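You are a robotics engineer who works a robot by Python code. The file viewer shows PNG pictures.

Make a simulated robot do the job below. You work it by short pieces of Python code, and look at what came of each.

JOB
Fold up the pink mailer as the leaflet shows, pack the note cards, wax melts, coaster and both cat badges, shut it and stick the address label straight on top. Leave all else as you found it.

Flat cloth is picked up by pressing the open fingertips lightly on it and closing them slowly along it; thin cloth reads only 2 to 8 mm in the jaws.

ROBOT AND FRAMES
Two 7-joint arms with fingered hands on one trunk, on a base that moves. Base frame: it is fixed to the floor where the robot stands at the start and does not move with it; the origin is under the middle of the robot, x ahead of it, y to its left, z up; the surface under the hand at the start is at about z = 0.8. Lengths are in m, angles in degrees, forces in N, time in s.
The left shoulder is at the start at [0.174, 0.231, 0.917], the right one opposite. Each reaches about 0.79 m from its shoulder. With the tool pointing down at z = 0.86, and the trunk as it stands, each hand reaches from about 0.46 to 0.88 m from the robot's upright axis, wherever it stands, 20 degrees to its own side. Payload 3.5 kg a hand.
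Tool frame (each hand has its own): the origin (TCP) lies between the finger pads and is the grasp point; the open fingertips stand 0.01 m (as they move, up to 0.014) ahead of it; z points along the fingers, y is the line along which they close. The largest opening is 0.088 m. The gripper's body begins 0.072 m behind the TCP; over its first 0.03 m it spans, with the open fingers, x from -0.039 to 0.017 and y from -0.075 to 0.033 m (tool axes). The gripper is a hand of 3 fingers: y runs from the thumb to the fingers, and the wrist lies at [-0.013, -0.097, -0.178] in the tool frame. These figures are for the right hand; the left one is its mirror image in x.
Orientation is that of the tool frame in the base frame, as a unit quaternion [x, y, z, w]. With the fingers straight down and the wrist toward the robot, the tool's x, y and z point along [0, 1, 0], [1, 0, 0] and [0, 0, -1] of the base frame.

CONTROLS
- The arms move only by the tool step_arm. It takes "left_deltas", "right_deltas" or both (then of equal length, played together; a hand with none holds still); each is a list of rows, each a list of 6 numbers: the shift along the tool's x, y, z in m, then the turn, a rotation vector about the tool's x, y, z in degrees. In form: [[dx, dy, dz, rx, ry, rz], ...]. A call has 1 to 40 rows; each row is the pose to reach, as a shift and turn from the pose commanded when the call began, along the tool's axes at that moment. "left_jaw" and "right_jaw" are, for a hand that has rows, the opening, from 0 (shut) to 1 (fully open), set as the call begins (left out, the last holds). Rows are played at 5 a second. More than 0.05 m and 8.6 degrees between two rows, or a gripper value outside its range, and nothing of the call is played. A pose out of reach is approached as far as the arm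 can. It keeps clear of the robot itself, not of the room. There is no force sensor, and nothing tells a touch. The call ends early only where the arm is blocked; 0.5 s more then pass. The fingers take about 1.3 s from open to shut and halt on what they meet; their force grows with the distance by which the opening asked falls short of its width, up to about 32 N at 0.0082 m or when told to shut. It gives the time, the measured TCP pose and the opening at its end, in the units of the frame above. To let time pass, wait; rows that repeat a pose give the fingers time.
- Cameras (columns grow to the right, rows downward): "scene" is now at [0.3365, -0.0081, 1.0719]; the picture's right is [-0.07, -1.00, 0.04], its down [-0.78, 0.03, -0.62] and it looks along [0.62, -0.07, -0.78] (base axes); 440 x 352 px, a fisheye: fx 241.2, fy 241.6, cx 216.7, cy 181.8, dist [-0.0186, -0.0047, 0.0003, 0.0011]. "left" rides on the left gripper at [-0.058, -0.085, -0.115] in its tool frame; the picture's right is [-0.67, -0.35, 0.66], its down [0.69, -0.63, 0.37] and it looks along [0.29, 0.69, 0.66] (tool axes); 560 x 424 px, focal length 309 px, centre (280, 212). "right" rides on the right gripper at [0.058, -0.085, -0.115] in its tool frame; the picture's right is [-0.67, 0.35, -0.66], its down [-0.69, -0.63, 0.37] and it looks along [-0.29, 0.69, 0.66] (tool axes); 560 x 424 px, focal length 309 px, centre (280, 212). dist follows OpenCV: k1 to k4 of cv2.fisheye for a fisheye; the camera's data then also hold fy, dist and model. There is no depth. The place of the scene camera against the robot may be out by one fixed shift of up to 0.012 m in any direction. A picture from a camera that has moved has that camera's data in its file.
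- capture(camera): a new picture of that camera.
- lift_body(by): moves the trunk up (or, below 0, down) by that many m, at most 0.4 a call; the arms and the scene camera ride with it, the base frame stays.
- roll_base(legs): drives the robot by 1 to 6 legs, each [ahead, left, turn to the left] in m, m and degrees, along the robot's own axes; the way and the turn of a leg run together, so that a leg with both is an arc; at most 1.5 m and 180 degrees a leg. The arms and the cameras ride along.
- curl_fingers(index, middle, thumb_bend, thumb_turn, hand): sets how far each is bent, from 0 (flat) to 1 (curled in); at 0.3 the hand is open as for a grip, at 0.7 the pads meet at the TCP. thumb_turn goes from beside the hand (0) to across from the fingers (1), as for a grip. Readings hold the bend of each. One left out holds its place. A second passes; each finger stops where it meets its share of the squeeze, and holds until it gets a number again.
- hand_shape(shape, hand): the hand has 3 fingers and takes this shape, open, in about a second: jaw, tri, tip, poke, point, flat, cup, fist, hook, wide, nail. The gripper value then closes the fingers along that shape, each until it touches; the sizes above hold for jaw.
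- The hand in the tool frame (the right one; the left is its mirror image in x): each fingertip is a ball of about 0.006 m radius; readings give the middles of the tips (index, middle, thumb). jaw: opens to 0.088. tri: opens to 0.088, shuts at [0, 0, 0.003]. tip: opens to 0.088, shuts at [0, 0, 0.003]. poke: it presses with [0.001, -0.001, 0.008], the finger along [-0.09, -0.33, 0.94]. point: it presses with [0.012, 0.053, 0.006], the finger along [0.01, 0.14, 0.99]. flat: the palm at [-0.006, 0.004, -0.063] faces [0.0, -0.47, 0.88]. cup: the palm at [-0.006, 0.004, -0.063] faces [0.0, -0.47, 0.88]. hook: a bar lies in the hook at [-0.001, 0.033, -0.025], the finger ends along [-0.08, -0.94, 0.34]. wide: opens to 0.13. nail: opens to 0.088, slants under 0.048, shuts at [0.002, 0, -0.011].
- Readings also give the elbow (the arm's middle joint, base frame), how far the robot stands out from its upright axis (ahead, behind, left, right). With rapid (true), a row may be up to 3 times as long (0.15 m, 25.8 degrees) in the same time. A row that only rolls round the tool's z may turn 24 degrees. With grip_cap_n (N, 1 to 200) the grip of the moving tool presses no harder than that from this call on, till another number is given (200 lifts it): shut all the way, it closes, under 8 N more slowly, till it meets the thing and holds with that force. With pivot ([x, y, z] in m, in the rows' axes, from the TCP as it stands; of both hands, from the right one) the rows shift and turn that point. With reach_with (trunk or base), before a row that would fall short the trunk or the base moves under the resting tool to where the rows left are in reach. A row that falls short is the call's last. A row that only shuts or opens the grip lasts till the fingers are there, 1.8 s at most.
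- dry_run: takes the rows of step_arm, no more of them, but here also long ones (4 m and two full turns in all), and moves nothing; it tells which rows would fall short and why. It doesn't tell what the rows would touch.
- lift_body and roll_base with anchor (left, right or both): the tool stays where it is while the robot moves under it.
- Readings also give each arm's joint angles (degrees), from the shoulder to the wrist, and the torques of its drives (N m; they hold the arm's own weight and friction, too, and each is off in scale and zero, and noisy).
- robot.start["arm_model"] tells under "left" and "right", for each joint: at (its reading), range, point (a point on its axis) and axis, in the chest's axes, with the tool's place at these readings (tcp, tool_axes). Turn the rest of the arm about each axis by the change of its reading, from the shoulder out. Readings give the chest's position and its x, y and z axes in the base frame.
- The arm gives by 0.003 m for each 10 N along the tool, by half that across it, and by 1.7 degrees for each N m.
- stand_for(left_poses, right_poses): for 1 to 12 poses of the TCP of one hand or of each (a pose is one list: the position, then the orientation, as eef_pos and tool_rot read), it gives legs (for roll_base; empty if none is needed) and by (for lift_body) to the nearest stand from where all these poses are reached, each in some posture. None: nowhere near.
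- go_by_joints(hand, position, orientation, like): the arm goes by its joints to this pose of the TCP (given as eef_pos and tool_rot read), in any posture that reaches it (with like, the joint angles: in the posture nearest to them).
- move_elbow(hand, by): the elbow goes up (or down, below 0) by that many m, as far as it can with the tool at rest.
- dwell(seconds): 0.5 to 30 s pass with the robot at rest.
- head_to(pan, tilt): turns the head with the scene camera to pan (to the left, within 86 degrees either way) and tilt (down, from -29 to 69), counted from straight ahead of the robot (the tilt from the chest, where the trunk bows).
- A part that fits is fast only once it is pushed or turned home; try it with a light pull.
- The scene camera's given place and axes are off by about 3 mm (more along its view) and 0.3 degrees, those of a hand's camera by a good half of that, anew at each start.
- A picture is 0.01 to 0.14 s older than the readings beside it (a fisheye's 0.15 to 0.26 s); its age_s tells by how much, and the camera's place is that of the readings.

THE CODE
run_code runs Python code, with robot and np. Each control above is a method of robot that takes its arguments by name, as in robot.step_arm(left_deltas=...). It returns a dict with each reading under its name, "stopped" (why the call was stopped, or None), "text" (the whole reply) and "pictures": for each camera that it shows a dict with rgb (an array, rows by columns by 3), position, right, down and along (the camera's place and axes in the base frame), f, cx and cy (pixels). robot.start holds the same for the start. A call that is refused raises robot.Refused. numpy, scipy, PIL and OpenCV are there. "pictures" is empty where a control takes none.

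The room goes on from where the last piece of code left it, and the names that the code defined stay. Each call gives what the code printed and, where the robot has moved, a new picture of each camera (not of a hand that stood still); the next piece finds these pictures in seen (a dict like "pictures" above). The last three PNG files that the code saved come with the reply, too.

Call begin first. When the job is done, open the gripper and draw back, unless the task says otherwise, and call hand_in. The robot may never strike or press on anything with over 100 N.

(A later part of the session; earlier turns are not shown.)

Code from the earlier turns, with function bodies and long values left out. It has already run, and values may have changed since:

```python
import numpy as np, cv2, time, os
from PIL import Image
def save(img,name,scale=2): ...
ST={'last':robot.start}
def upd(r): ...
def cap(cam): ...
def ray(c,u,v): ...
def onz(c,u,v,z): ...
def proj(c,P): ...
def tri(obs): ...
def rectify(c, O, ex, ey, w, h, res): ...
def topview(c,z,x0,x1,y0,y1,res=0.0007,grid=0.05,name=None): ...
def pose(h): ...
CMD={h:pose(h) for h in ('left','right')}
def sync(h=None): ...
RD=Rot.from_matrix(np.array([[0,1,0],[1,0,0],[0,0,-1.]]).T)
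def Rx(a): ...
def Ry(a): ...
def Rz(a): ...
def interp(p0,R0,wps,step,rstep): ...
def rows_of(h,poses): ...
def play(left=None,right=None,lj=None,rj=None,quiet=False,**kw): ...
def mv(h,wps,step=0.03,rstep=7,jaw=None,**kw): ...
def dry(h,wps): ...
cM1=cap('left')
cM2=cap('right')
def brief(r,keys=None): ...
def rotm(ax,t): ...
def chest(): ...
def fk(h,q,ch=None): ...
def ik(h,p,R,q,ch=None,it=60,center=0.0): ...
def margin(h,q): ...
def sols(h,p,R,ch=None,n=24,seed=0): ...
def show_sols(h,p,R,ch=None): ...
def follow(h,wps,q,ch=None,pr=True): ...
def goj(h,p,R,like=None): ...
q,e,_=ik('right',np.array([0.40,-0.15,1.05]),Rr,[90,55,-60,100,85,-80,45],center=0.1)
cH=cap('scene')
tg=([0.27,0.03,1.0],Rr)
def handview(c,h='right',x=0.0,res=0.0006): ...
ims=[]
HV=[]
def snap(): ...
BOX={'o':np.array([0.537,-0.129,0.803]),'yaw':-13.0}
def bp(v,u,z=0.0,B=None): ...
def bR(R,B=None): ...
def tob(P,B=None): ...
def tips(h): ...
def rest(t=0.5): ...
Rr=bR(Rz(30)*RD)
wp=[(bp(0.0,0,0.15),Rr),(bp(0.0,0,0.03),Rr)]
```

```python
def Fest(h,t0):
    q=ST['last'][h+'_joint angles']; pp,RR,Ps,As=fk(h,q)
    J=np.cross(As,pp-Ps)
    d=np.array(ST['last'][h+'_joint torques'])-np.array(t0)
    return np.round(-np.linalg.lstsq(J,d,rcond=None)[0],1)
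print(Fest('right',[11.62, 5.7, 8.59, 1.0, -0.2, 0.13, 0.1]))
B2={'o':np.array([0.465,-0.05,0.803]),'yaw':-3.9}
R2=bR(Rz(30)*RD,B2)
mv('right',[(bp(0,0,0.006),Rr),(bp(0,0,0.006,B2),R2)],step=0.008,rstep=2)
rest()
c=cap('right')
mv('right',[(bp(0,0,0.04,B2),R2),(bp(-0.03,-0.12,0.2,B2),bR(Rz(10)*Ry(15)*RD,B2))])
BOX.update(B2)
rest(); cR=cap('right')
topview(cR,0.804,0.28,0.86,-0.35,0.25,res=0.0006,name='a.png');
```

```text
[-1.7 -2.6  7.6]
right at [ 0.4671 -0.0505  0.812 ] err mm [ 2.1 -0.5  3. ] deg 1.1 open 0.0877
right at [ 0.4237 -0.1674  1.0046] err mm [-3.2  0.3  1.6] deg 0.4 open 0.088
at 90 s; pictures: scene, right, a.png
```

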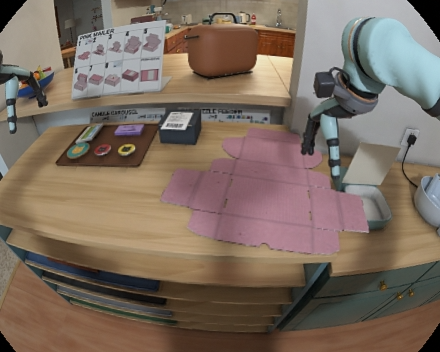

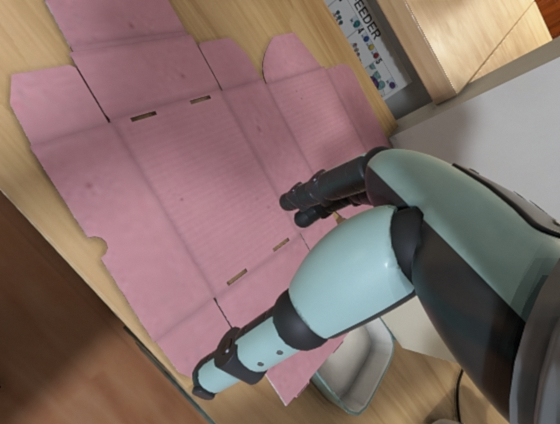

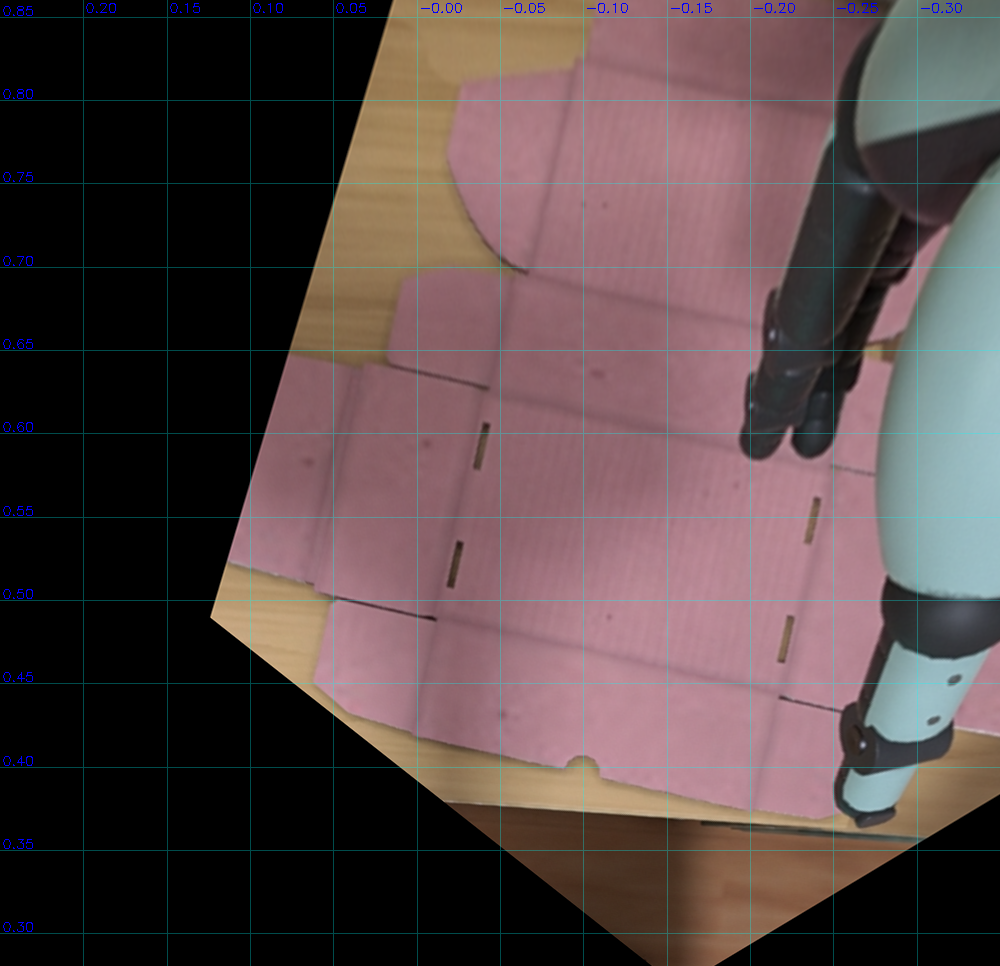

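```python
BOX={'o':np.array([0.535,-0.127,0.803]),'yaw':-13.0}
Rr=bR(Rz(30)*RD)
mv('right',[(bp(0,0,0.06),Rr),(bp(0,0,0.016),Rr)]); r=rest(); t0=r['right_joint torques']
def rep(h,t0,tag=''):
    r=rest(); print(tag,'err',np.round((pose(h)[0]-CMD[h][0])*1000,1),'rot',np.round(np.degrees((pose(h)[1]*CMD[h][1].inv()).as_rotvec()),1),'F',Fest(h,t0),'tipz',np.round(tips(h)[:,2],4))
for z in [0.010,0.006,0.002]:
    mv('right',(bp(0,0,z),Rr),step=0.003,quiet=True); rep('right',t0,z)
ca=cap('right')
for dv in [-0.005,-0.01,-0.02]:
    mv('right',(bp(dv,0,0.002),Rr),step=0.003,quiet=True); rep('right',t0,dv)
cb=cap('right')
Image.fromarray(np.hstack([ca['rgb'],cb['rgb']])).save('a.png')
print(ST['last']['right_fingertips'])
```

```text
right at [ 0.5347 -0.1264  0.8205] err mm [-0.3  0.6  1.5] deg 0.5 open 0.0878
0.01 err [0.9 0.3 0.5] rot [ 0.2 -0.1 -0.5] F [-0.2 -0.4  0.5] tipz [0.8121 0.8097 0.8119]
0.006 err [ 2.  -0.7  2.9] rot [ 0.2 -0.5 -0.6] F [ 0.7 -0.9  3.7] tipz [0.8108 0.8103 0.81  ]
0.002 err [ 0.5 -0.5  5.8] rot [ 0.2 -1.1 -0.6] F [-0.2 -2.2 10.1] tipz [0.8101 0.809  0.8086]
-0.005 err [ 2.3 -0.4  4.4] rot [ 0.2 -1.  -0.9] F [ 4.  -3.2 10.4] tipz [0.8087 0.8081 0.8073]
-0.01 err [3.5 0.5 6.3] rot [ 0.3 -1.2 -0.5] F [ 3.2 -0.2 10.8] tipz [0.8107 0.81   0.8088]
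-0.02 err [ 2.7 -1.1  6. ] rot [ 0.3 -1.4 -0.7] F [ 4.7 -2.6 13.5] tipz [0.8106 0.8087 0.8093]
[[0.0054, 0.0489, 0.0016], [-0.0097, 0.0486, 0.0035], [0.0, -0.0465, 0.0006]]
at 101 s; pictures: scene, right, a.png
```

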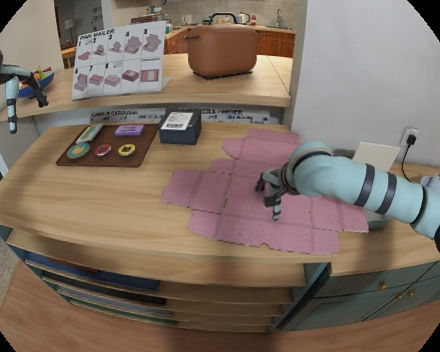

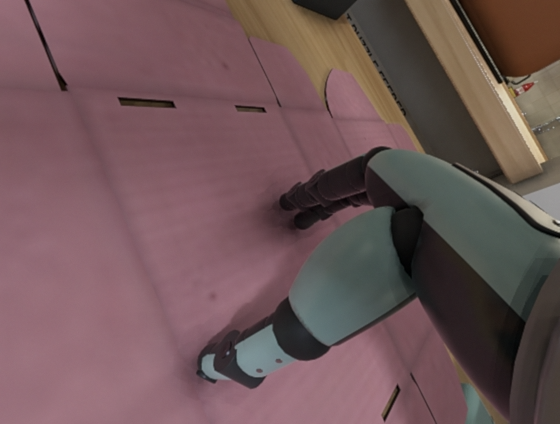

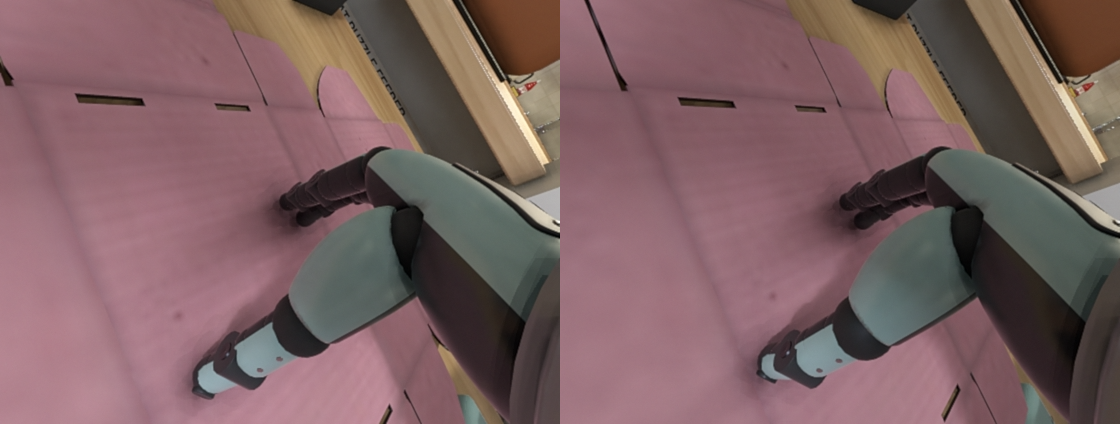

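```python
mv('right',[(bp(-0.02,0,0.02),Rr),(bp(-0.02,0,0.10),Rr)],step=0.02)
def shape(h,s):
    upd(robot.hand_shape(shape=s,hand=h)); r=rest(0.8); print(h,s,r[h+'_bend'],r[h+'_fingertips']); return np.array(r[h+'_fingertips'])
ft=shape('right','flat')
FA=np.degrees(np.arctan2(0.63,0.77))
def Rflat(yaw,pitch,roll=0):
    # flat fingers pointing along heading yaw, pitched down by pitch, palm down (roll about the finger)
    return Rz(yaw)*Ry(pitch)*Rx(roll)*Ry(-(90-FA))*RD
print(Rflat(0,0).apply([0,0.63,0.77]),Rflat(0,0).apply([0,-0.77,0.63]))
def at(P,R,t): return (np.array(P)-R.apply(t),R)
Rf=Rflat(40,38)
tp=ft[:2].mean(0)
print((Rf.apply(ft-tp)))
wp=[at(bp(0.02,0,0.08),Rf,tp),at(bp(0.02,0,0.018),Rf,tp)]
print(dry('right',wp))
mv('right',wp); r=rest(); t0=r['right_joint torques']
for z in [0.010,0.006,0.002]:
    mv('right',at(bp(0.02,0,z),Rf,tp),step=0.003,quiet=True); rep('right',t0,z)
ca=cap('scene')
for dv in [-0.005,-0.01,-0.02]:
    mv('right',at(bp(0.02+dv,0,0.002),Rf,tp),step=0.003,quiet=True); rep('right',t0,dv)
cb=cap('scene')
save(np.hstack([ca['rgb'][90:280,130:400],cb['rgb'][90:280,130:400]]),'a.png',2.5)
print(ST['last']['right_fingertips'])
```

```text
right at [ 0.5171 -0.1235  0.9052] err mm [ 1.6 -1.   2.2] deg 0.4 open 0.0877
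right flat [0.0, 0.01, 0.7, 0.0] [[0.0095, 0.0791, -0.0189], [-0.0097, 0.0887, -0.016], [0.0336, 0.0486, -0.0388]]
[0.9949 0.     0.    ] [-0.      0.     -0.9949]
[[-0.01    0.0041  0.0004]
 [ 0.01   -0.0041 -0.0004]
 [-0.0516  0.0007  0.0131]]
every row is in reach
right fingertips at the last pose, as now bent (base frame): [[0.544, -0.127, 0.822], [0.565, -0.136, 0.822], [0.502, -0.131, 0.835]]
right at [ 0.4948 -0.1823  0.788 ] err mm [ 0.1 -0.7  2.5] deg 0.4 open 0.0
0.01 err [ 0.7 -0.9  0.9] rot [ 0.4 -0.2 -0.1] F [ 0.4  0.6 -0. ] tipz [0.8171 0.8141 0.8273]
0.006 err [ 1.1 -0.5  1.1] rot [ 0.4 -0.2 -0.3] F [-2.2 -1.4  1.9] tipz [0.8133 0.8103 0.8235]
0.002 err [ 0.6 -0.5  1.2] rot [ 0.5 -0.3 -0.3] F [-2.4 -2.3  3.8] tipz [0.8096 0.8068 0.8197]
-0.005 err [0.6 0.3 1.1] rot [ 0.3 -0.3 -0.1] F [0.5 0.3 1.8] tipz [0.8093 0.8078 0.8195]
-0.01 err [ 0.1 -1.4  1.7] rot [ 0.4 -0.3 -0.3] F [1.6 0.4 1.5] tipz [0.81   0.8068 0.8201]
-0.02 err [-0.4 -1.   1.5] rot [ 0.7 -0.4 -0.4] F [ 2.  -0.   2.3] tipz [0.8102 0.808  0.8202]
[[0.0099, 0.0812, -0.0208], [-0.0094, 0.089, -0.0168], [0.0336, 0.0486, -0.0388]]
at 117 s; pictures: scene, right, a.png
```

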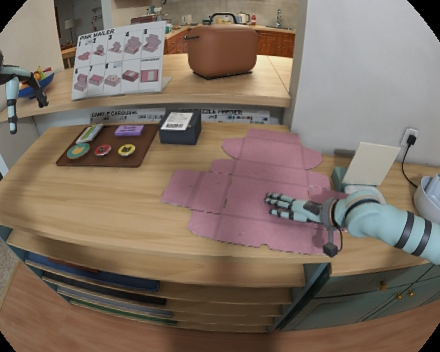

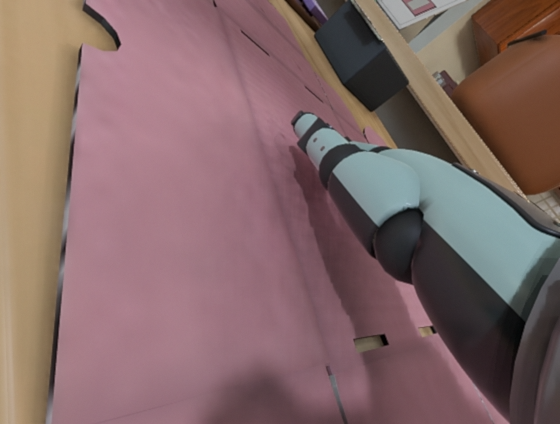

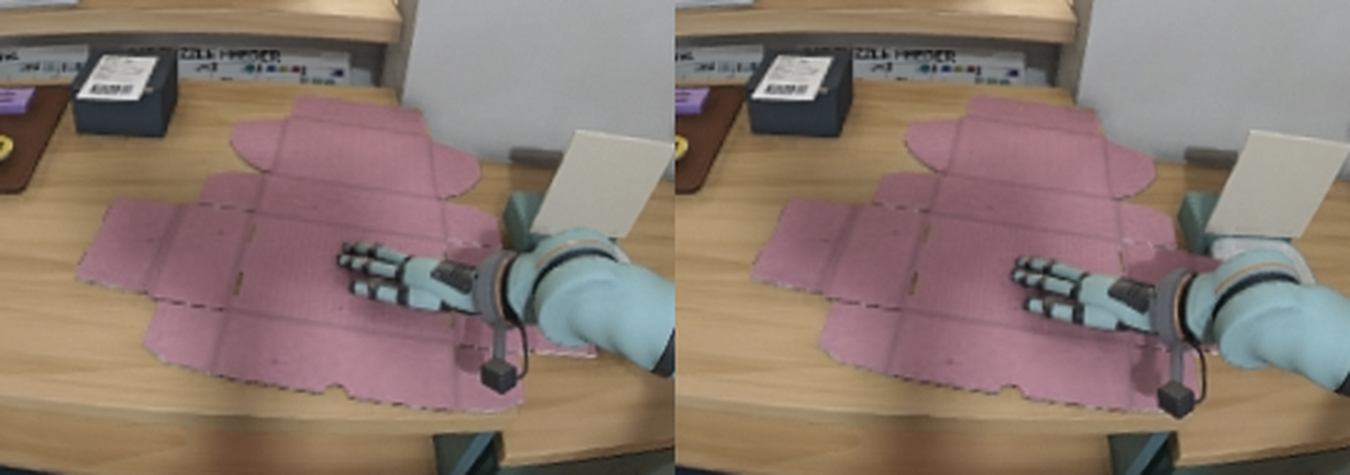

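```python
mv('right',[at(bp(0.0,0,0.02),Rf,tp),at(bp(-0.03,0,0.14),Rf,tp)],step=0.02)
shape('right','jaw')
Rp=Rz(-5)*Ry(-68)*RD
wp=[([0.36,-0.31,0.93],Rp),([0.35,-0.325,0.803],Rp)]
print(dry('right',wp+[([0.445,-0.33,0.803],Rp),([0.39,-0.33,0.803],Rz(9)*Rp)]))
follow('right',[CMD['right']]+wp,ST['last']['right_joint angles']);
```

```text
right at [ 0.4462 -0.1706  0.9076] err mm [ 0.3 -0.3  0.1] deg 0.5 open 0.0
right jaw [0.3, 0.3, 0.3, 0.97] [[0.005, 0.0493, 0.0018], [-0.0093, 0.0497, 0.003], [-0.0003, -0.0511, 0.0013]]
right hand would fall short: row 1, 2 (row 1: joint 4 at its end (1 is at the shoulder); short by 0.071 m and 30.0 degrees; another posture of the arm reaches the last pose; with reach_with the robot looks for a place from which the rows are in reach)
right fingertips at the last pose, as now bent (base frame): [[0.409, -0.323, 0.848], [0.411, -0.337, 0.848], [0.371, -0.33, 0.755]]
right start [ 76.  80. -50. 118.  90. -54.  37.] end [-11.  18.   4. 128. -98. -13. 122.] margin 1 err 0.0359 minJ6 13 elbowz 0.76
at 120 s; pictures: scene, right
```

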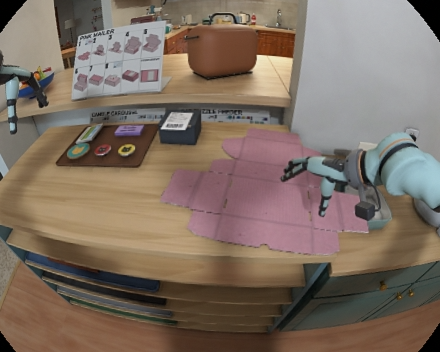

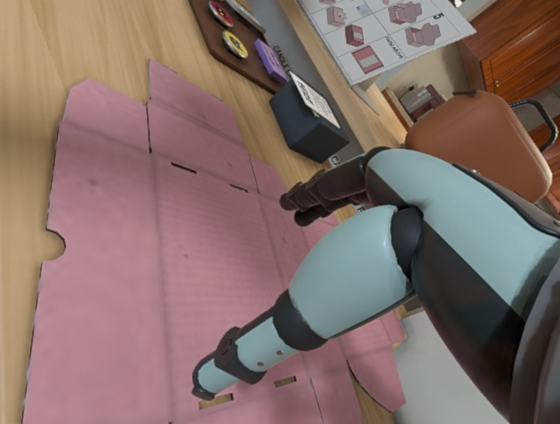

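```python
r=upd(robot.roll_base(legs=[[-0.10,0,0]])); rest(); sync()
print(ST['last']['robot x, y, heading'],pose('right')[0])
show_sols('right',[0.35,-0.325,0.803],Rp)
wp=[([0.35,-0.325,0.803],Rp)]
print(dry('right',wp+[([0.445,-0.33,0.803],Rp),([0.39,-0.33,0.803],Rz(9)*Rp)]))
follow('right',[CMD['right']]+wp,ST['last']['right_joint angles']);
```

```text
[-0.214, 0.0016, -0.1] [ 0.3463 -0.1714  0.9073]
right [  7.  27.  -1. 114. -73. -21. 105.] margin 30 elbow [-0.13 -0.37  0.75]
right [  8.  13.   9. 114. -59.  -5.  74.] margin 30 elbow [-0.13 -0.31  0.73]
right [  9.   9.  11. 114.   4.  -2.   8.] margin 30 elbow [-0.13 -0.29  0.72]
right [  9.   7.  13. 114.  47.  -3. -36.] margin 30 elbow [-0.13 -0.28  0.72]
right [ 14.  56. -25. 114.  93.  57. -81.] margin 30 elbow [-0.08 -0.48  0.84]
right [ 30.  71. -51. 115.  93.  80. -79.] margin 29 elbow [-0.03 -0.51  0.91]
right [  11.    1.   18.  114. -108.   11.  107.] margin 24 elbow [-0.12 -0.25  0.72]
right [  96.   67. -138.  115.    6. -132. -162.] margin 9 elbow [ 0.12 -0.44  1.04]
right [  96.  -21.  138.  115.   91. -113.  -79.] margin 2 elbow [ 0.13 -0.07  0.92]
every row is in reach
right fingertips at the last pose, as now bent (base frame): [[0.411, -0.323, 0.847], [0.413, -0.337, 0.848], [0.373, -0.331, 0.755]]
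right start [ 76.  80. -50. 118.  90. -54.  38.] end [  8.  15.   7. 114. -68.  -8.  87.] margin 15 err 0.0000 minJ6 8 elbowz 0.73
at 123 s; pictures: scene, right, left
```

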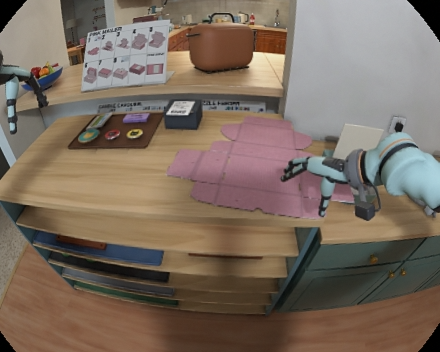

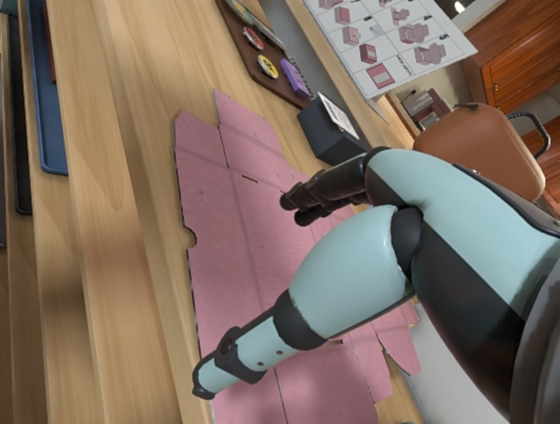

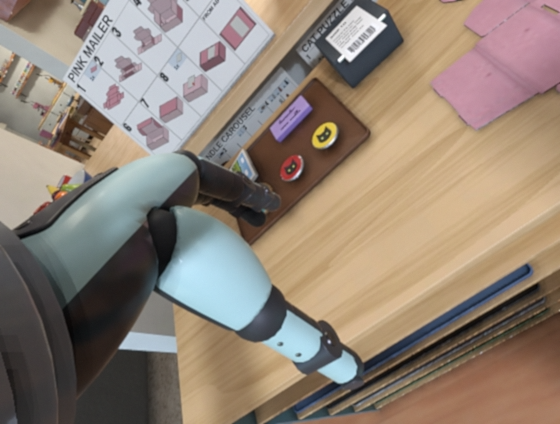

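```python
Rp=Rz(-5)*Ry(-66)*RD
wp=[([0.30,-0.30,0.87],Rz(10)*Ry(-60)*RD),([0.32,-0.325,0.81],Rp),([0.385,-0.328,0.803],Rp)]
print(dry('right',wp))
mv('right',wp,jaw=0.5,step=0.02,rstep=4); r=rest(); print(r['right_joint angles'],r['right_fingertips'],tips('right'))
cR=cap('right'); 
def mark(c,pts,scale=2,col=(0,255,0),img=None):
    im=cv2.resize(c['rgb'],None,fx=scale,fy=scale,interpolation=cv2.INTER_CUBIC) if img is None else img
    for P in pts:
        u,v=proj(c,P); cv2.circle(im,(int((u+.5)*scale),int((v+.5)*scale)),3,col,-1)
    return im
Image.fromarray(mark(cR,[[0.432,-0.297,0.803],[0.418,-0.365,0.803],[0.445,-0.33,0.803],[0.3695,-0.261,0.801]])).save('a.png')
```

```text
every row is in reach
right fingertips at the last pose, as now bent (base frame): [[0.408, -0.324, 0.847], [0.408, -0.338, 0.847], [0.366, -0.326, 0.756]]
right at [ 0.3866 -0.3248  0.8027] err mm [ 1.6  3.2 -0.3] deg 0.3 open 0.0436
[13.3, 28.2, -1.6, 109.3, -61.4, -21.5, 95.7] [[0.0056, 0.0279, 0.0026], [-0.01, 0.0262, 0.0028], [-0.0002, -0.0284, 0.0018]] [[ 0.4006 -0.3202  0.827 ]
 [ 0.3987 -0.3357  0.8254]
 [ 0.3765 -0.3241  0.7759]]
at 128 s; pictures: scene, right, a.png
```

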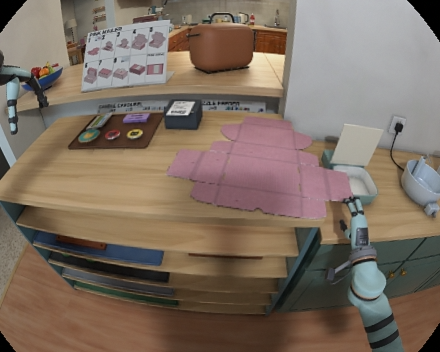

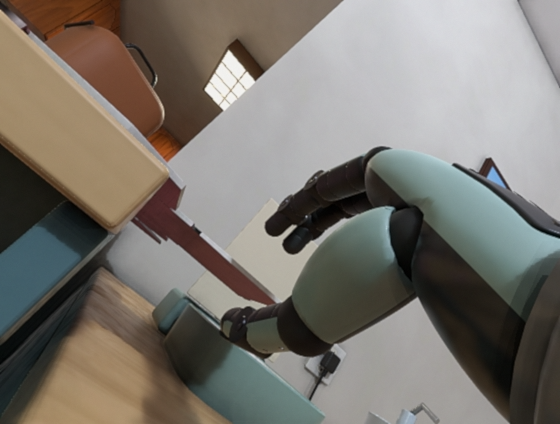

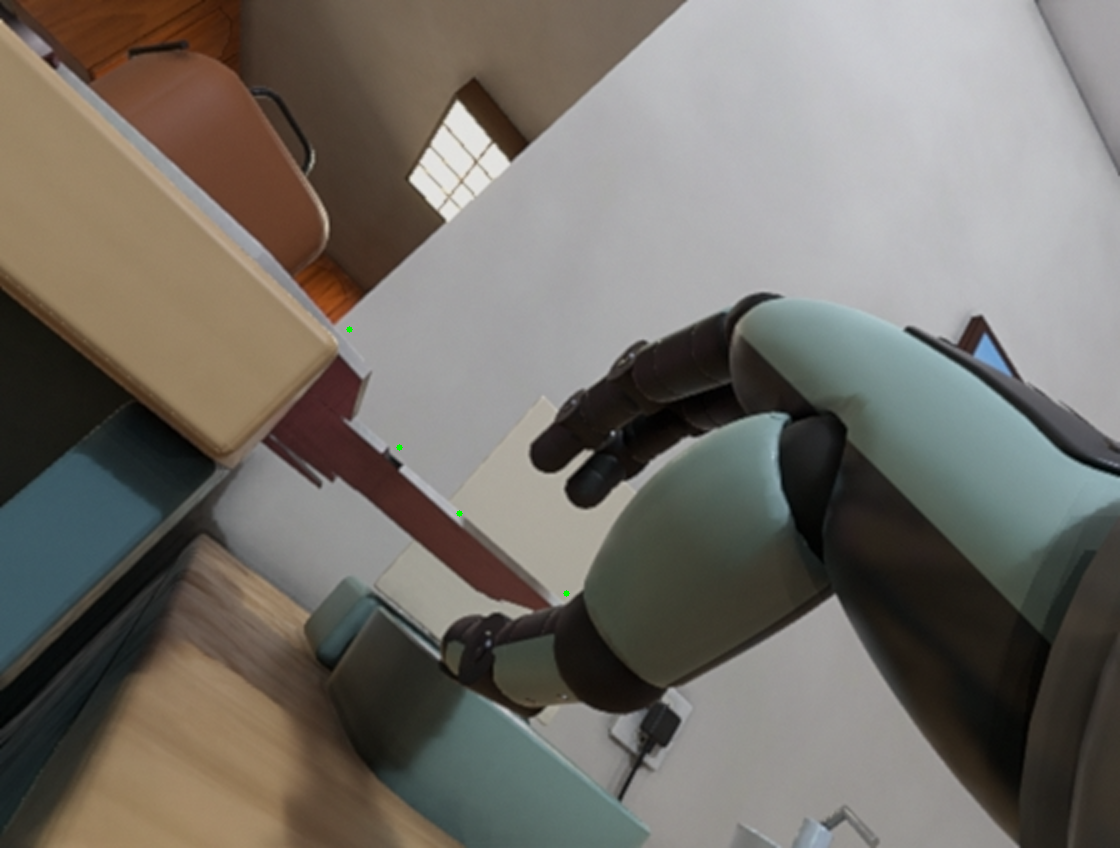

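```python
mv('right',([0.441,-0.331,0.801],Rp),step=0.012); r=rest(); t0=r['right_joint torques']
play(right=[CMD['right']]*2,rj=0,grip_cap_n=20); rep('right',t0,'pinch'); print(ST['last']['right_fingertips'],ST['last']['right_opening'])
ca=cap('scene')
mv('right',([0.421,-0.331,0.801],Rz(3)*Rp),step=0.005); rep('right',t0,'pull'); print(ST['last']['right_fingertips'],ST['last']['right_opening'])
cb=cap('scene')
save(np.hstack([ca['rgb'][90:280,130:400],cb['rgb'][90:280,130:400]]),'a.png',2.5)
```

```text
right at [ 0.4443 -0.3301  0.801 ] err mm [3.3 0.9 0. ] deg 0.3 open 0.0436
right at [ 0.4426 -0.3291  0.8036] err mm [1.6 1.9 2.6] deg 0.3 open 0.0018
pinch err [1.7 2.  2.3] rot [-0.3 -0.4  0. ] F [-1.4 -1.7  2. ] tipz [0.806  0.8058 0.7962]
[[0.0053, 0.0042, 0.0028], [-0.0078, 0.0041, 0.0032], [0.0016, -0.0068, 0.0022]] 0.0018
right at [ 0.4227 -0.3305  0.8007] err mm [ 1.7  0.5 -0.3] deg 0.5 open 0.0018
pull err [ 2.   0.5 -0.1] rot [ 0.1 -0.5 -0.1] F [ 1.2 -1.9  2.5] tipz [0.803  0.8034 0.793 ]
[[0.0055, 0.0035, 0.0029], [-0.0078, 0.0041, 0.0032], [0.0013, -0.0078, 0.0018]] 0.0027
at 135 s; pictures: scene, right, a.png
```

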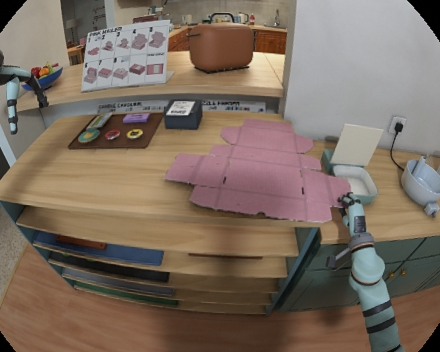

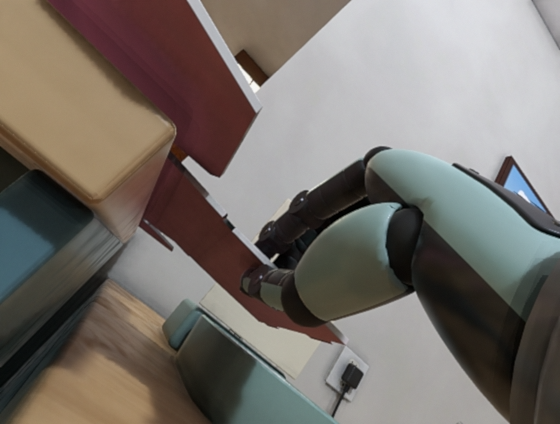

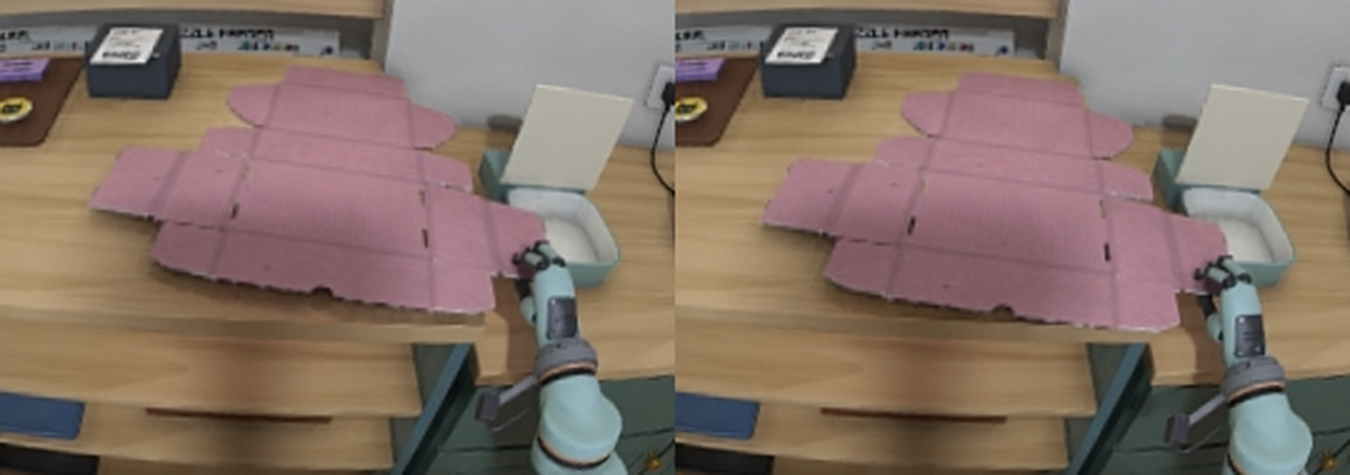

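```python
def boxview(c,B,z=0.0,v0=-0.16,v1=0.36,u0=-0.28,u1=0.28,res=0.0004,grid=0.02,name=None,lab=True):
    M=Rz(B['yaw']).as_matrix()
    img=rectify(c,bp(v1,u1,z,B),-M[:,1],-M[:,0],u1-u0,v1-v0,res).copy()
    if grid:
        ov=img.copy()
        for x in np.arange(np.ceil(v0/grid)*grid,v1,grid):
            r=int(round((v1-x)/res)); cv2.line(ov,(0,r),(img.shape[1],r),(0,255,255),1)
            for I in (img,ov): cv2.putText(I,'%d'%round(x*1000),(2,r-2),0,0.4,(0,0,255),1)
        for y in np.arange(np.ceil(u0/grid)*grid,u1,grid):
            q=int(round((u1-y)/res)); cv2.line(ov,(q,0),(q,img.shape[0]),(0,255,255),1)
            for I in (img,ov): cv2.putText(I,'%d'%round(y*1000),(q+2,12),0,0.4,(0,0,255),1)
        img=cv2.addWeighted(img,0.8,ov,0.2,0)
    if name: Image.fromarray(img).save(name)
    return img
B0={'o':np.array([0.5365,-0.130,0.803]),'yaw':-13.0}
boxview(cM2,B0,u1=0.2,name='a.png');
boxview(cM1,B0,u0=-0.02,v0=-0.14,name='b.png');
```

```text
at 135 s; pictures: a.png, b.png
```

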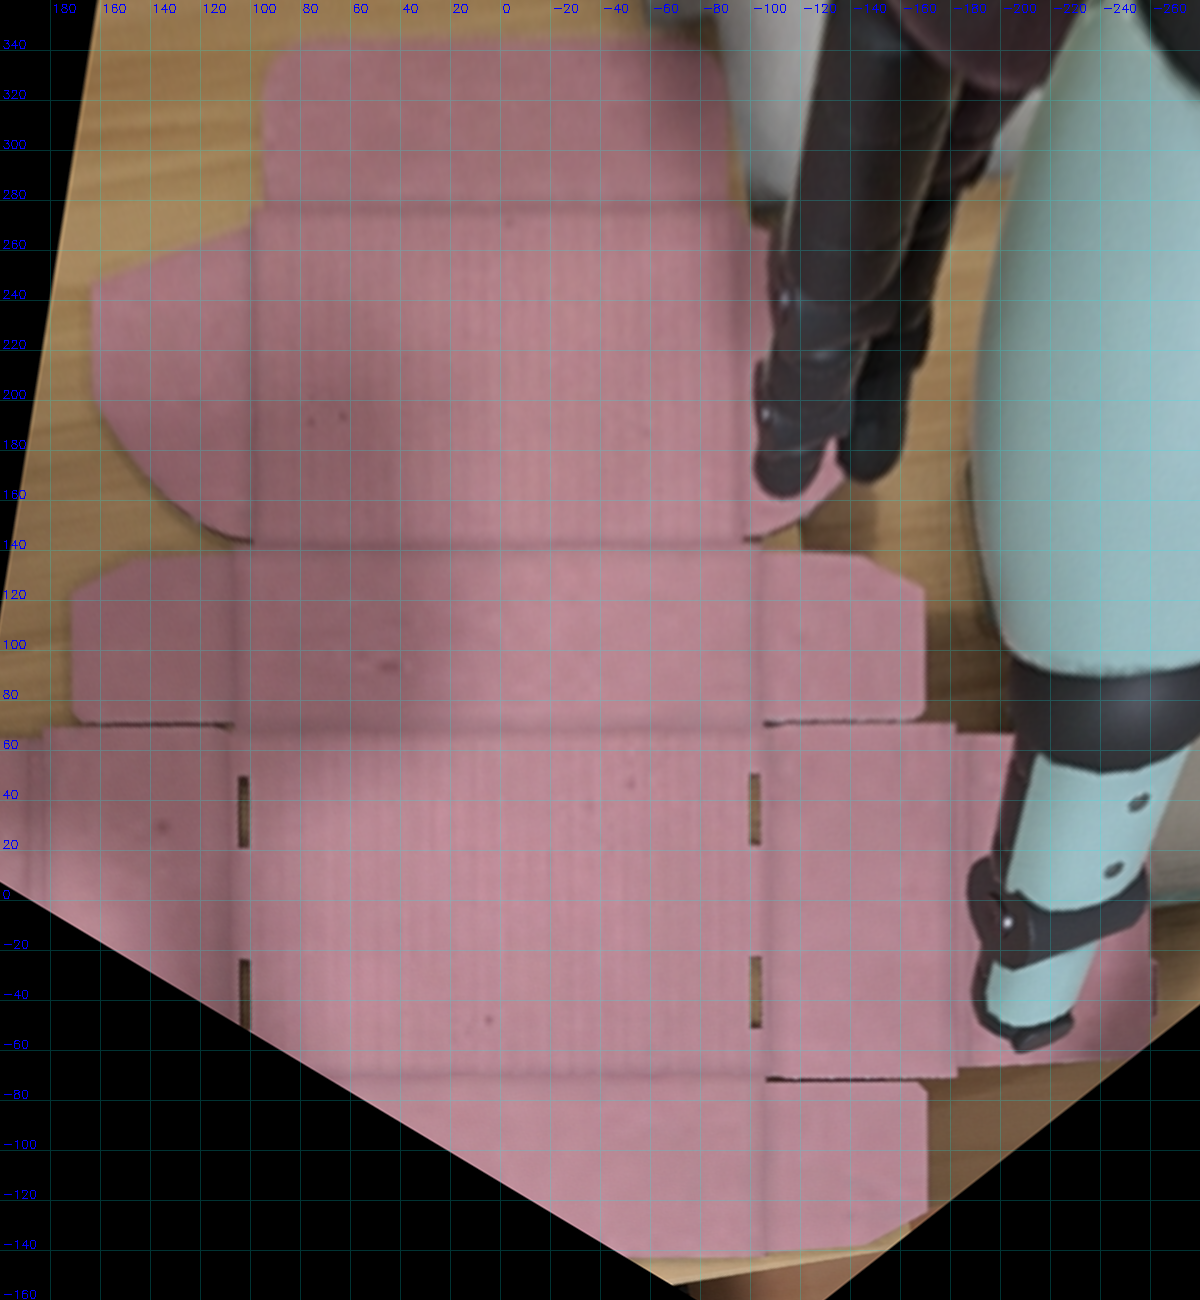

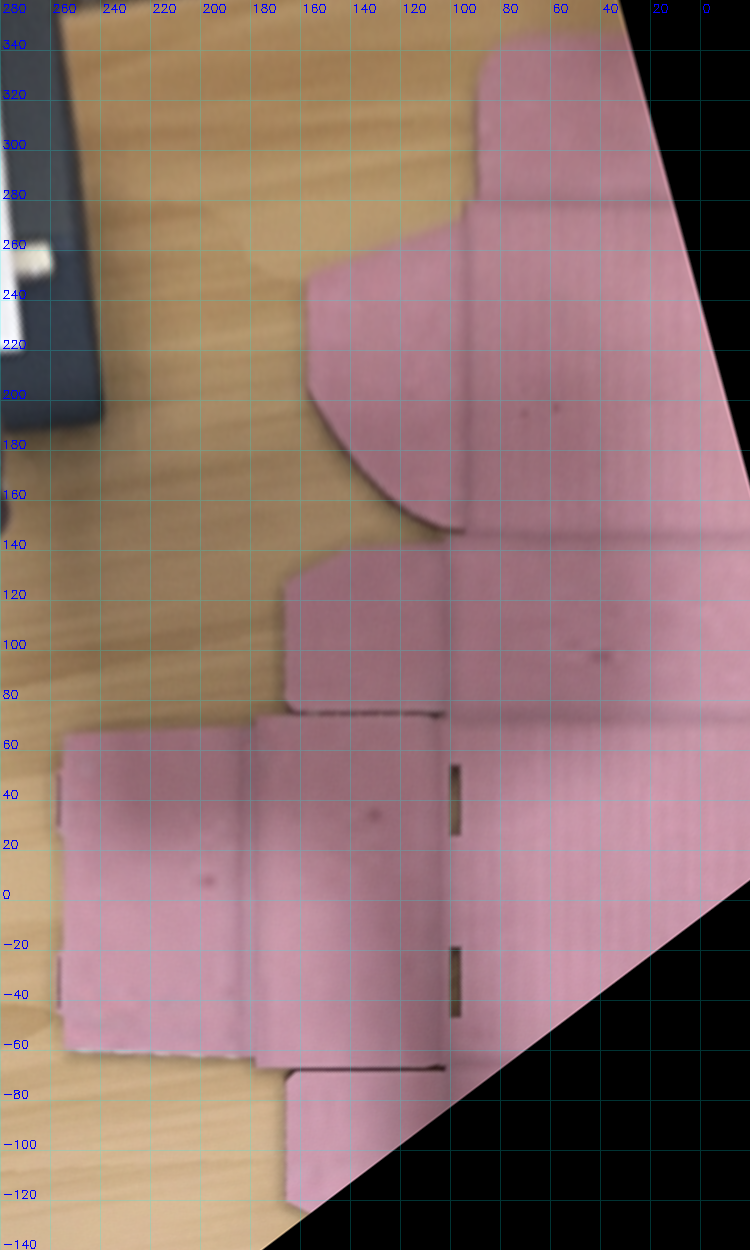

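```python
A_,B_,H_=0.108,0.069,0.074
def mm(l): return np.array([[a/1000,b/1000,0] for a,b in l])
PAN={} # name:(parent, hinge point(v,u), axis, outline in flat (v,u))
PAN['base']=(None,None,None,mm([(-69,-108),(-69,108),(69,108),(69,-108)]))
PAN['F']=('base',(-69,0),(0,1,0),mm([(-69,-106),(-143,-106),(-143,-11),(-132,0),(-143,11),(-143,106),(-69,106)]))
PAN['B']=('base',(69,0),(0,-1,0),mm([(69,-106),(142,-106),(142,106),(69,106)]))
PAN['lid']=('B',(142,0),(0,-1,0),mm([(142,-98),(277,-98),(277,98),(142,98)]))
PAN['T']=('lid',(277,0),(0,-1,0),mm([(277,-93),(328,-93),(341,-87),(345,-76),(345,76),(341,87),(328,93),(277,93)]))
for sn,s_ in (('L',1),('R',-1)):
    f=lambda l:mm([(a,b*s_) for a,b in l]); ax=(s_,0,0)
    PAN['eF'+sn]=('F',(0,106*s_),ax,f([(-72,106),(-72,166),(-76,170.5),(-124,170.5),(-138,145),(-140,106)]))
    PAN['eB'+sn]=('B',(0,106*s_),ax,f([(72,106),(72,166),(76,170.5),(124,170.5),(138,145),(140,106)]))
    PAN['w'+sn]=('lid',(0,98*s_),ax,f([(144,98),(147,112),(160,132),(180,150),(203,163),(246,163),(270,98)]))
    PAN['S'+sn]=('base',(0,108*s_),ax,f([(-71,108),(-71,182),(71,182),(71,108)]))
    PAN['s'+sn]=('S'+sn,(0,182*s_),ax,f([(-66.5,182),(-66.5,188),(66.5,188),(66.5,182)]))
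    PAN['I'+sn]=('s'+sn,(0,188*s_),ax,f([(-66.5,188),(-63.5,260),(63.5,260),(66.5,188)]))
    for t in (1,-1): PAN['slot%s%d'%(sn,t)]=('base',(0,0),(1,0,0),f([(22*t,100),(22*t,104.5),(51*t,104.5),(51*t,100)]))
ANG={}
def ptf(n,ang):
    par,hp,ax,_=PAN[n]
    if par is None: return np.eye(3),np.zeros(3)
    R0,t0_=ptf(par,ang); Ri=rotm(ax,np.radians(ang.get(n,0))); p=np.array([hp[0],hp[1],0])/1000
    return R0@Ri,t0_+R0@(p-Ri@p)
def pp(n,v,u,w=0,ang=None,B=None):
    # flat coords in mm (w: off the inner face) -> world
    R,t=ptf(n,ANG if ang is None else ang); q=R@np.array([v,u,w])/1000+t; return bp(*q,B=B)
def overlay(c,ang=None,B=None,scale=2,crop=None,name=None,col=(0,255,0)):
    ang=ANG if ang is None else ang; B=B or BOX
    im=cv2.resize(c['rgb'],None,fx=scale,fy=scale,interpolation=cv2.INTER_CUBIC)
    for n in PAN:
        R,t=ptf(n,ang); O=PAN[n][3]; O=np.vstack([O,O[:1]])
        pts=np.vstack([np.linspace(O[i],O[i+1],8) for i in range(len(O)-1)])
        W=B['o']+Rz(B['yaw']).apply(pts@R.T+t)
        ok=(W-c['position'])@c['along']>0.02
        uv=(proj(c,W)+.5)*scale
        for i in range(len(uv)-1):
            if ok[i] and ok[i+1] and np.abs(uv[i:i+2]).max()<5000: cv2.line(im,tuple(int(x*8) for x in uv[i]-.5),tuple(int(x*8) for x in uv[i+1]-.5),col,1,cv2.LINE_AA,3)
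    if crop: im=im[int(crop[1]*scale):int(crop[3]*scale),int(crop[0]*scale):int(crop[2]*scale)]
    if name: Image.fromarray(im).save(name)
    return im
pin=tob([0.4426,-0.3291,0.803],B0); print(pin)
B2={'o':np.array([0.458,-0.125,0.803]),'yaw':-3.9}
P=bp(*pin,B=B2); P[2]=0.804; print(P)
mv('right',[([0.421,-0.331,0.804],Rz(3)*Rp),(P,Rz(9.1)*Rp)],step=0.005,rstep=1.5); rep('right',t0)
BOX.update(B2)
cS=cap('scene'); overlay(cS,scale=4,crop=(140,100,390,260),name='a.png');
```

```text
[-0.0467 -0.2151  0.    ]
[ 0.3968 -0.3364  0.804 ]
right at [ 0.3977 -0.3368  0.8052] err mm [ 0.9 -0.4  1.2] deg 0.4 open 0.0021
 err [ 0.9 -0.6  1.1] rot [-0.1 -0.4 -0.1] F [ 5.  -1.7  2.5] tipz [0.8061 0.8076 0.7972]
at 137 s; pictures: scene, right, a.png
```

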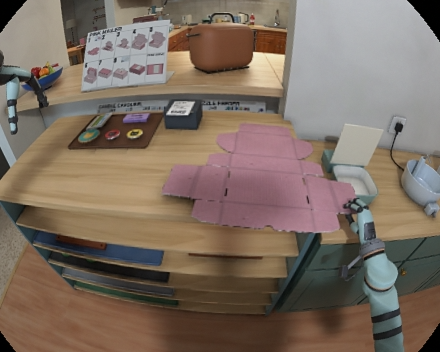

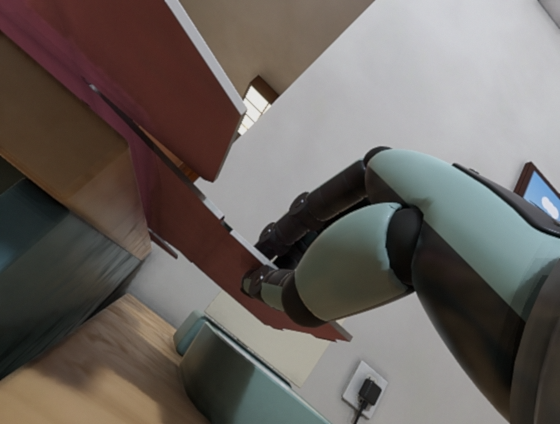

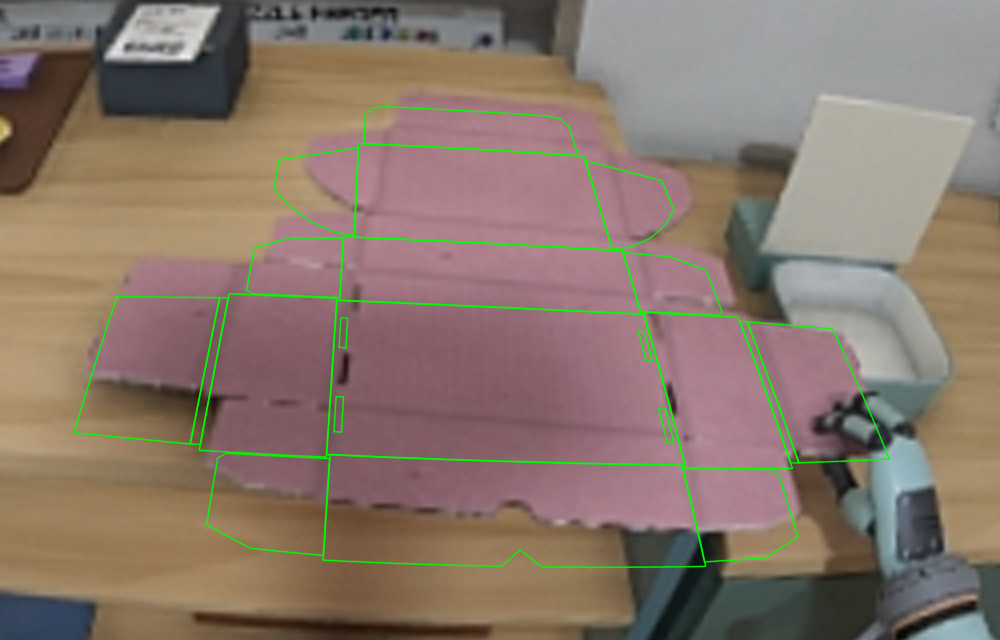

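```python
Rp2=Rz(5.5)*Ry(-72)*RD
mv('right',[(P+[-0.004,0,0],Rp2)],step=0.005,rstep=1.5); rest()
cS0=cap('scene')
play(right=[CMD['right']]*3,rj=0.5); rest()
cS=cap('scene')
Image.fromarray(np.vstack([overlay(cS0,scale=4,crop=(140,110,390,255)),overlay(cS,scale=4,crop=(140,110,390,255))])).save('a.png')
```

```text
right at [ 0.394  -0.3364  0.8035] err mm [ 1.2  0.  -0.5] deg 0.3 open 0.0019
right at [ 0.395  -0.3368  0.8038] err mm [ 2.2 -0.4 -0.2] deg 0.2 open 0.0435
at 142 s; pictures: scene, right, a.png
```

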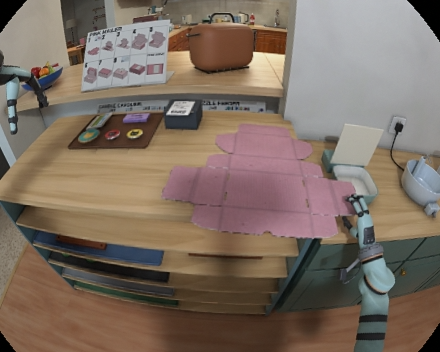

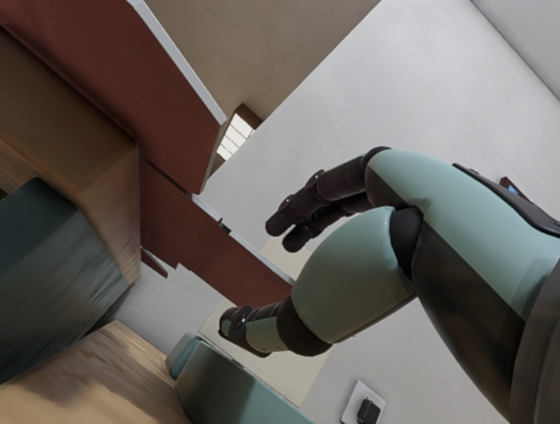

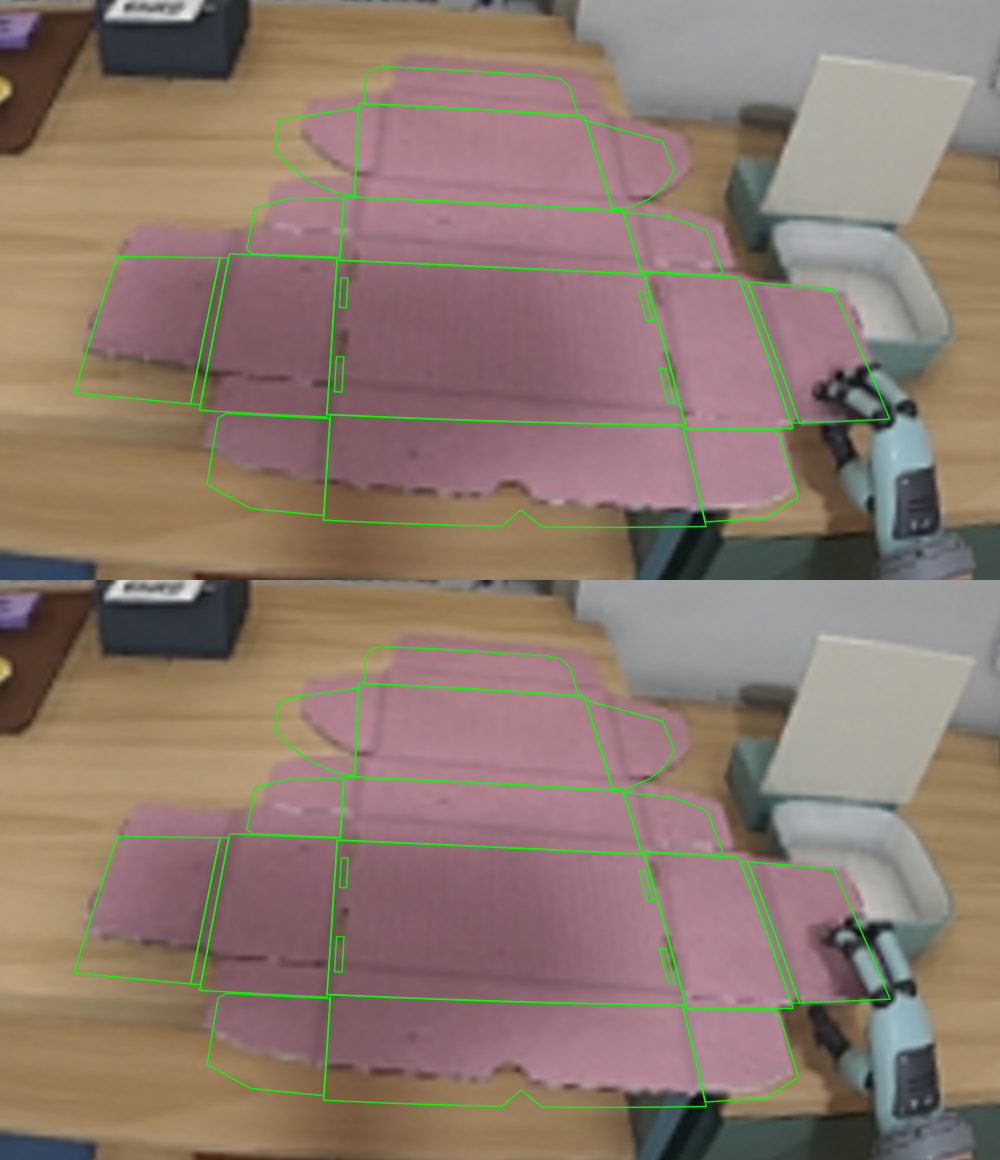

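```python
mv('right',[([0.29,-0.345,0.805],Rp2),([0.27,-0.32,0.90],Rz(15)*Ry(-50)*RD)],step=0.025,rstep=5)
print(ST['last']['right_joint angles'])
wp=[([0.33,-0.25,1.02],Rz(20)*Ry(0)*RD)]
print(dry('right',wp)); follow('right',[CMD['right']]+wp,ST['last']['right_joint angles']);
```

```text
right at [ 0.2713 -0.32    0.9001] err mm [1.3 0.  0.1] deg 0.3 open 0.0438
[-18.4, 80.1, 16.0, 137.0, -21.4, -27.5, 110.3]
every row is in reach
right fingertips at the last pose, as now bent (base frame): [[0.355, -0.235, 1.017], [0.36, -0.248, 1.017], [0.303, -0.259, 1.018]]
right start [-17.  80.  15. 137. -19. -27. 108.] end [-29. 132.  60. 102. 126. -62.  40.] margin 7 err 0.0000 minJ6 27 elbowz 0.98
at 145 s; pictures: scene, right
```

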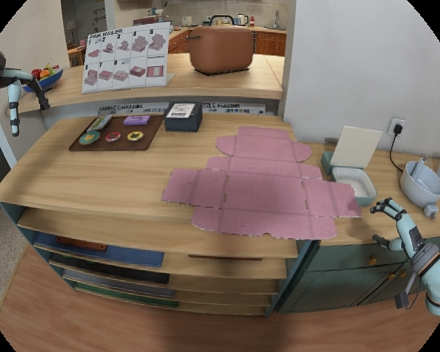

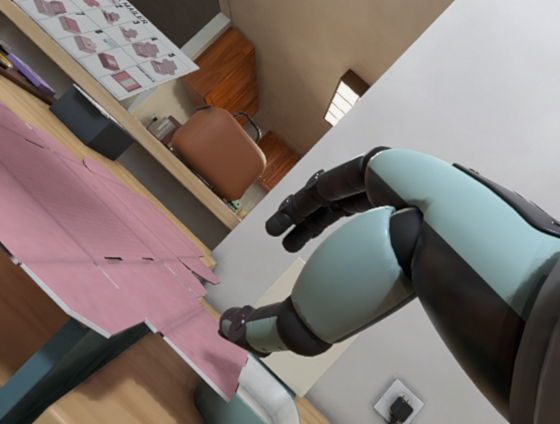

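```python
QN=[90,65,-55,100,100,-88,70]
def goq(h,p,R,like=QN):
    q,e,_=ik(h,np.array(p,float),R,like,center=0.05); assert e<2e-3,(q,e)
    return goj(h,p,R,q)
goq('right',[0.30,-0.25,1.02],Rz(20)*RD)
r=upd(robot.roll_base(legs=[[0.10,-0.06,0]])); rest(); sync(); print(ST['last']['robot x, y, heading'])
CAL=[]
def grab(cam):
    rest(0.6); c=cap(cam); c['cam']=cam; c['st']=dict(ST['last']); c['st'].pop('pictures',None); return c
for p,R in [([0.45,-0.28,1.02],Rz(0)*Ry(15)*RD),([0.44,-0.25,1.03],Rz(45)*Ry(10)*Rx(-20)*RD),([0.45,-0.20,0.98],Rz(-25)*Ry(20)*RD)]:
    mv('right',(p,R),jaw=1); CAL.append(grab('right'))
mv('right',([0.36,-0.33,1.03],Rz(20)*RD))
for p,R in [([0.45,0.05,1.02],Rz(-10)*Ry(15)*RD),([0.45,0.05,1.03],Rz(-55)*Ry(10)*Rx(20)*RD),([0.45,-0.02,0.98],Rz(10)*Ry(20)*RD)]:
    mv('left',(p,R),jaw=1); CAL.append(grab('left'))
mv('left',([0.40,0.22,1.03],Rz(-40)*RD))
for pan,tilt in [(0,30),(-25,15),(15,45)]:
    upd(robot.head_to(pan=pan,tilt=tilt)); CAL.append(grab('scene'))
upd(robot.head_to(pan=-5,tilt=30))
BOX={'o':np.array([0.468,-0.130,0.8035]),'yaw':-7.0}
ims=[cv2.resize(overlay(c,scale=1),(560,424)) for c in CAL]
Image.fromarray(np.vstack([np.hstack(ims[i:i+3]) for i in (0,3,6)])).save('a.png')
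```

```text
right [0.3007, -0.2495, 1.0204] [90.4, 90.9, -42.9, 117.8, 118.9, -90.7, 60.9] None
[-0.1152, -0.0622, -0.3]
right at [ 0.4523 -0.2786  1.0193] err mm [ 2.3  1.4 -0.7] deg 0.2 open 0.0823
right at [ 0.4411 -0.2473  1.0312] err mm [1.1 2.7 1.2] deg 0.2 open 0.0823
right at [ 0.4521 -0.2003  0.9784] err mm [ 2.1 -0.3 -1.6] deg 0.3 open 0.0823
right at [ 0.3617 -0.33    1.0309] err mm [1.7 0.  0.9] deg 0.3 open 0.0823
left at [0.4495 0.0457 1.0194] err mm [-0.5 -4.3 -0.6] deg 0.2 open 0.0879
left at [0.449  0.049  1.0302] err mm [-1.  -1.   0.2] deg 0.1 open 0.0879
left at [ 0.4504 -0.0205  0.9789] err mm [ 0.4 -0.5 -1.1] deg 0.2 open 0.0879
left at [0.3976 0.2177 1.0287] err mm [-2.4 -2.3 -1.3] deg 0.2 open 0.0879
at 180 s; pictures: scene, right, left, a.png
```

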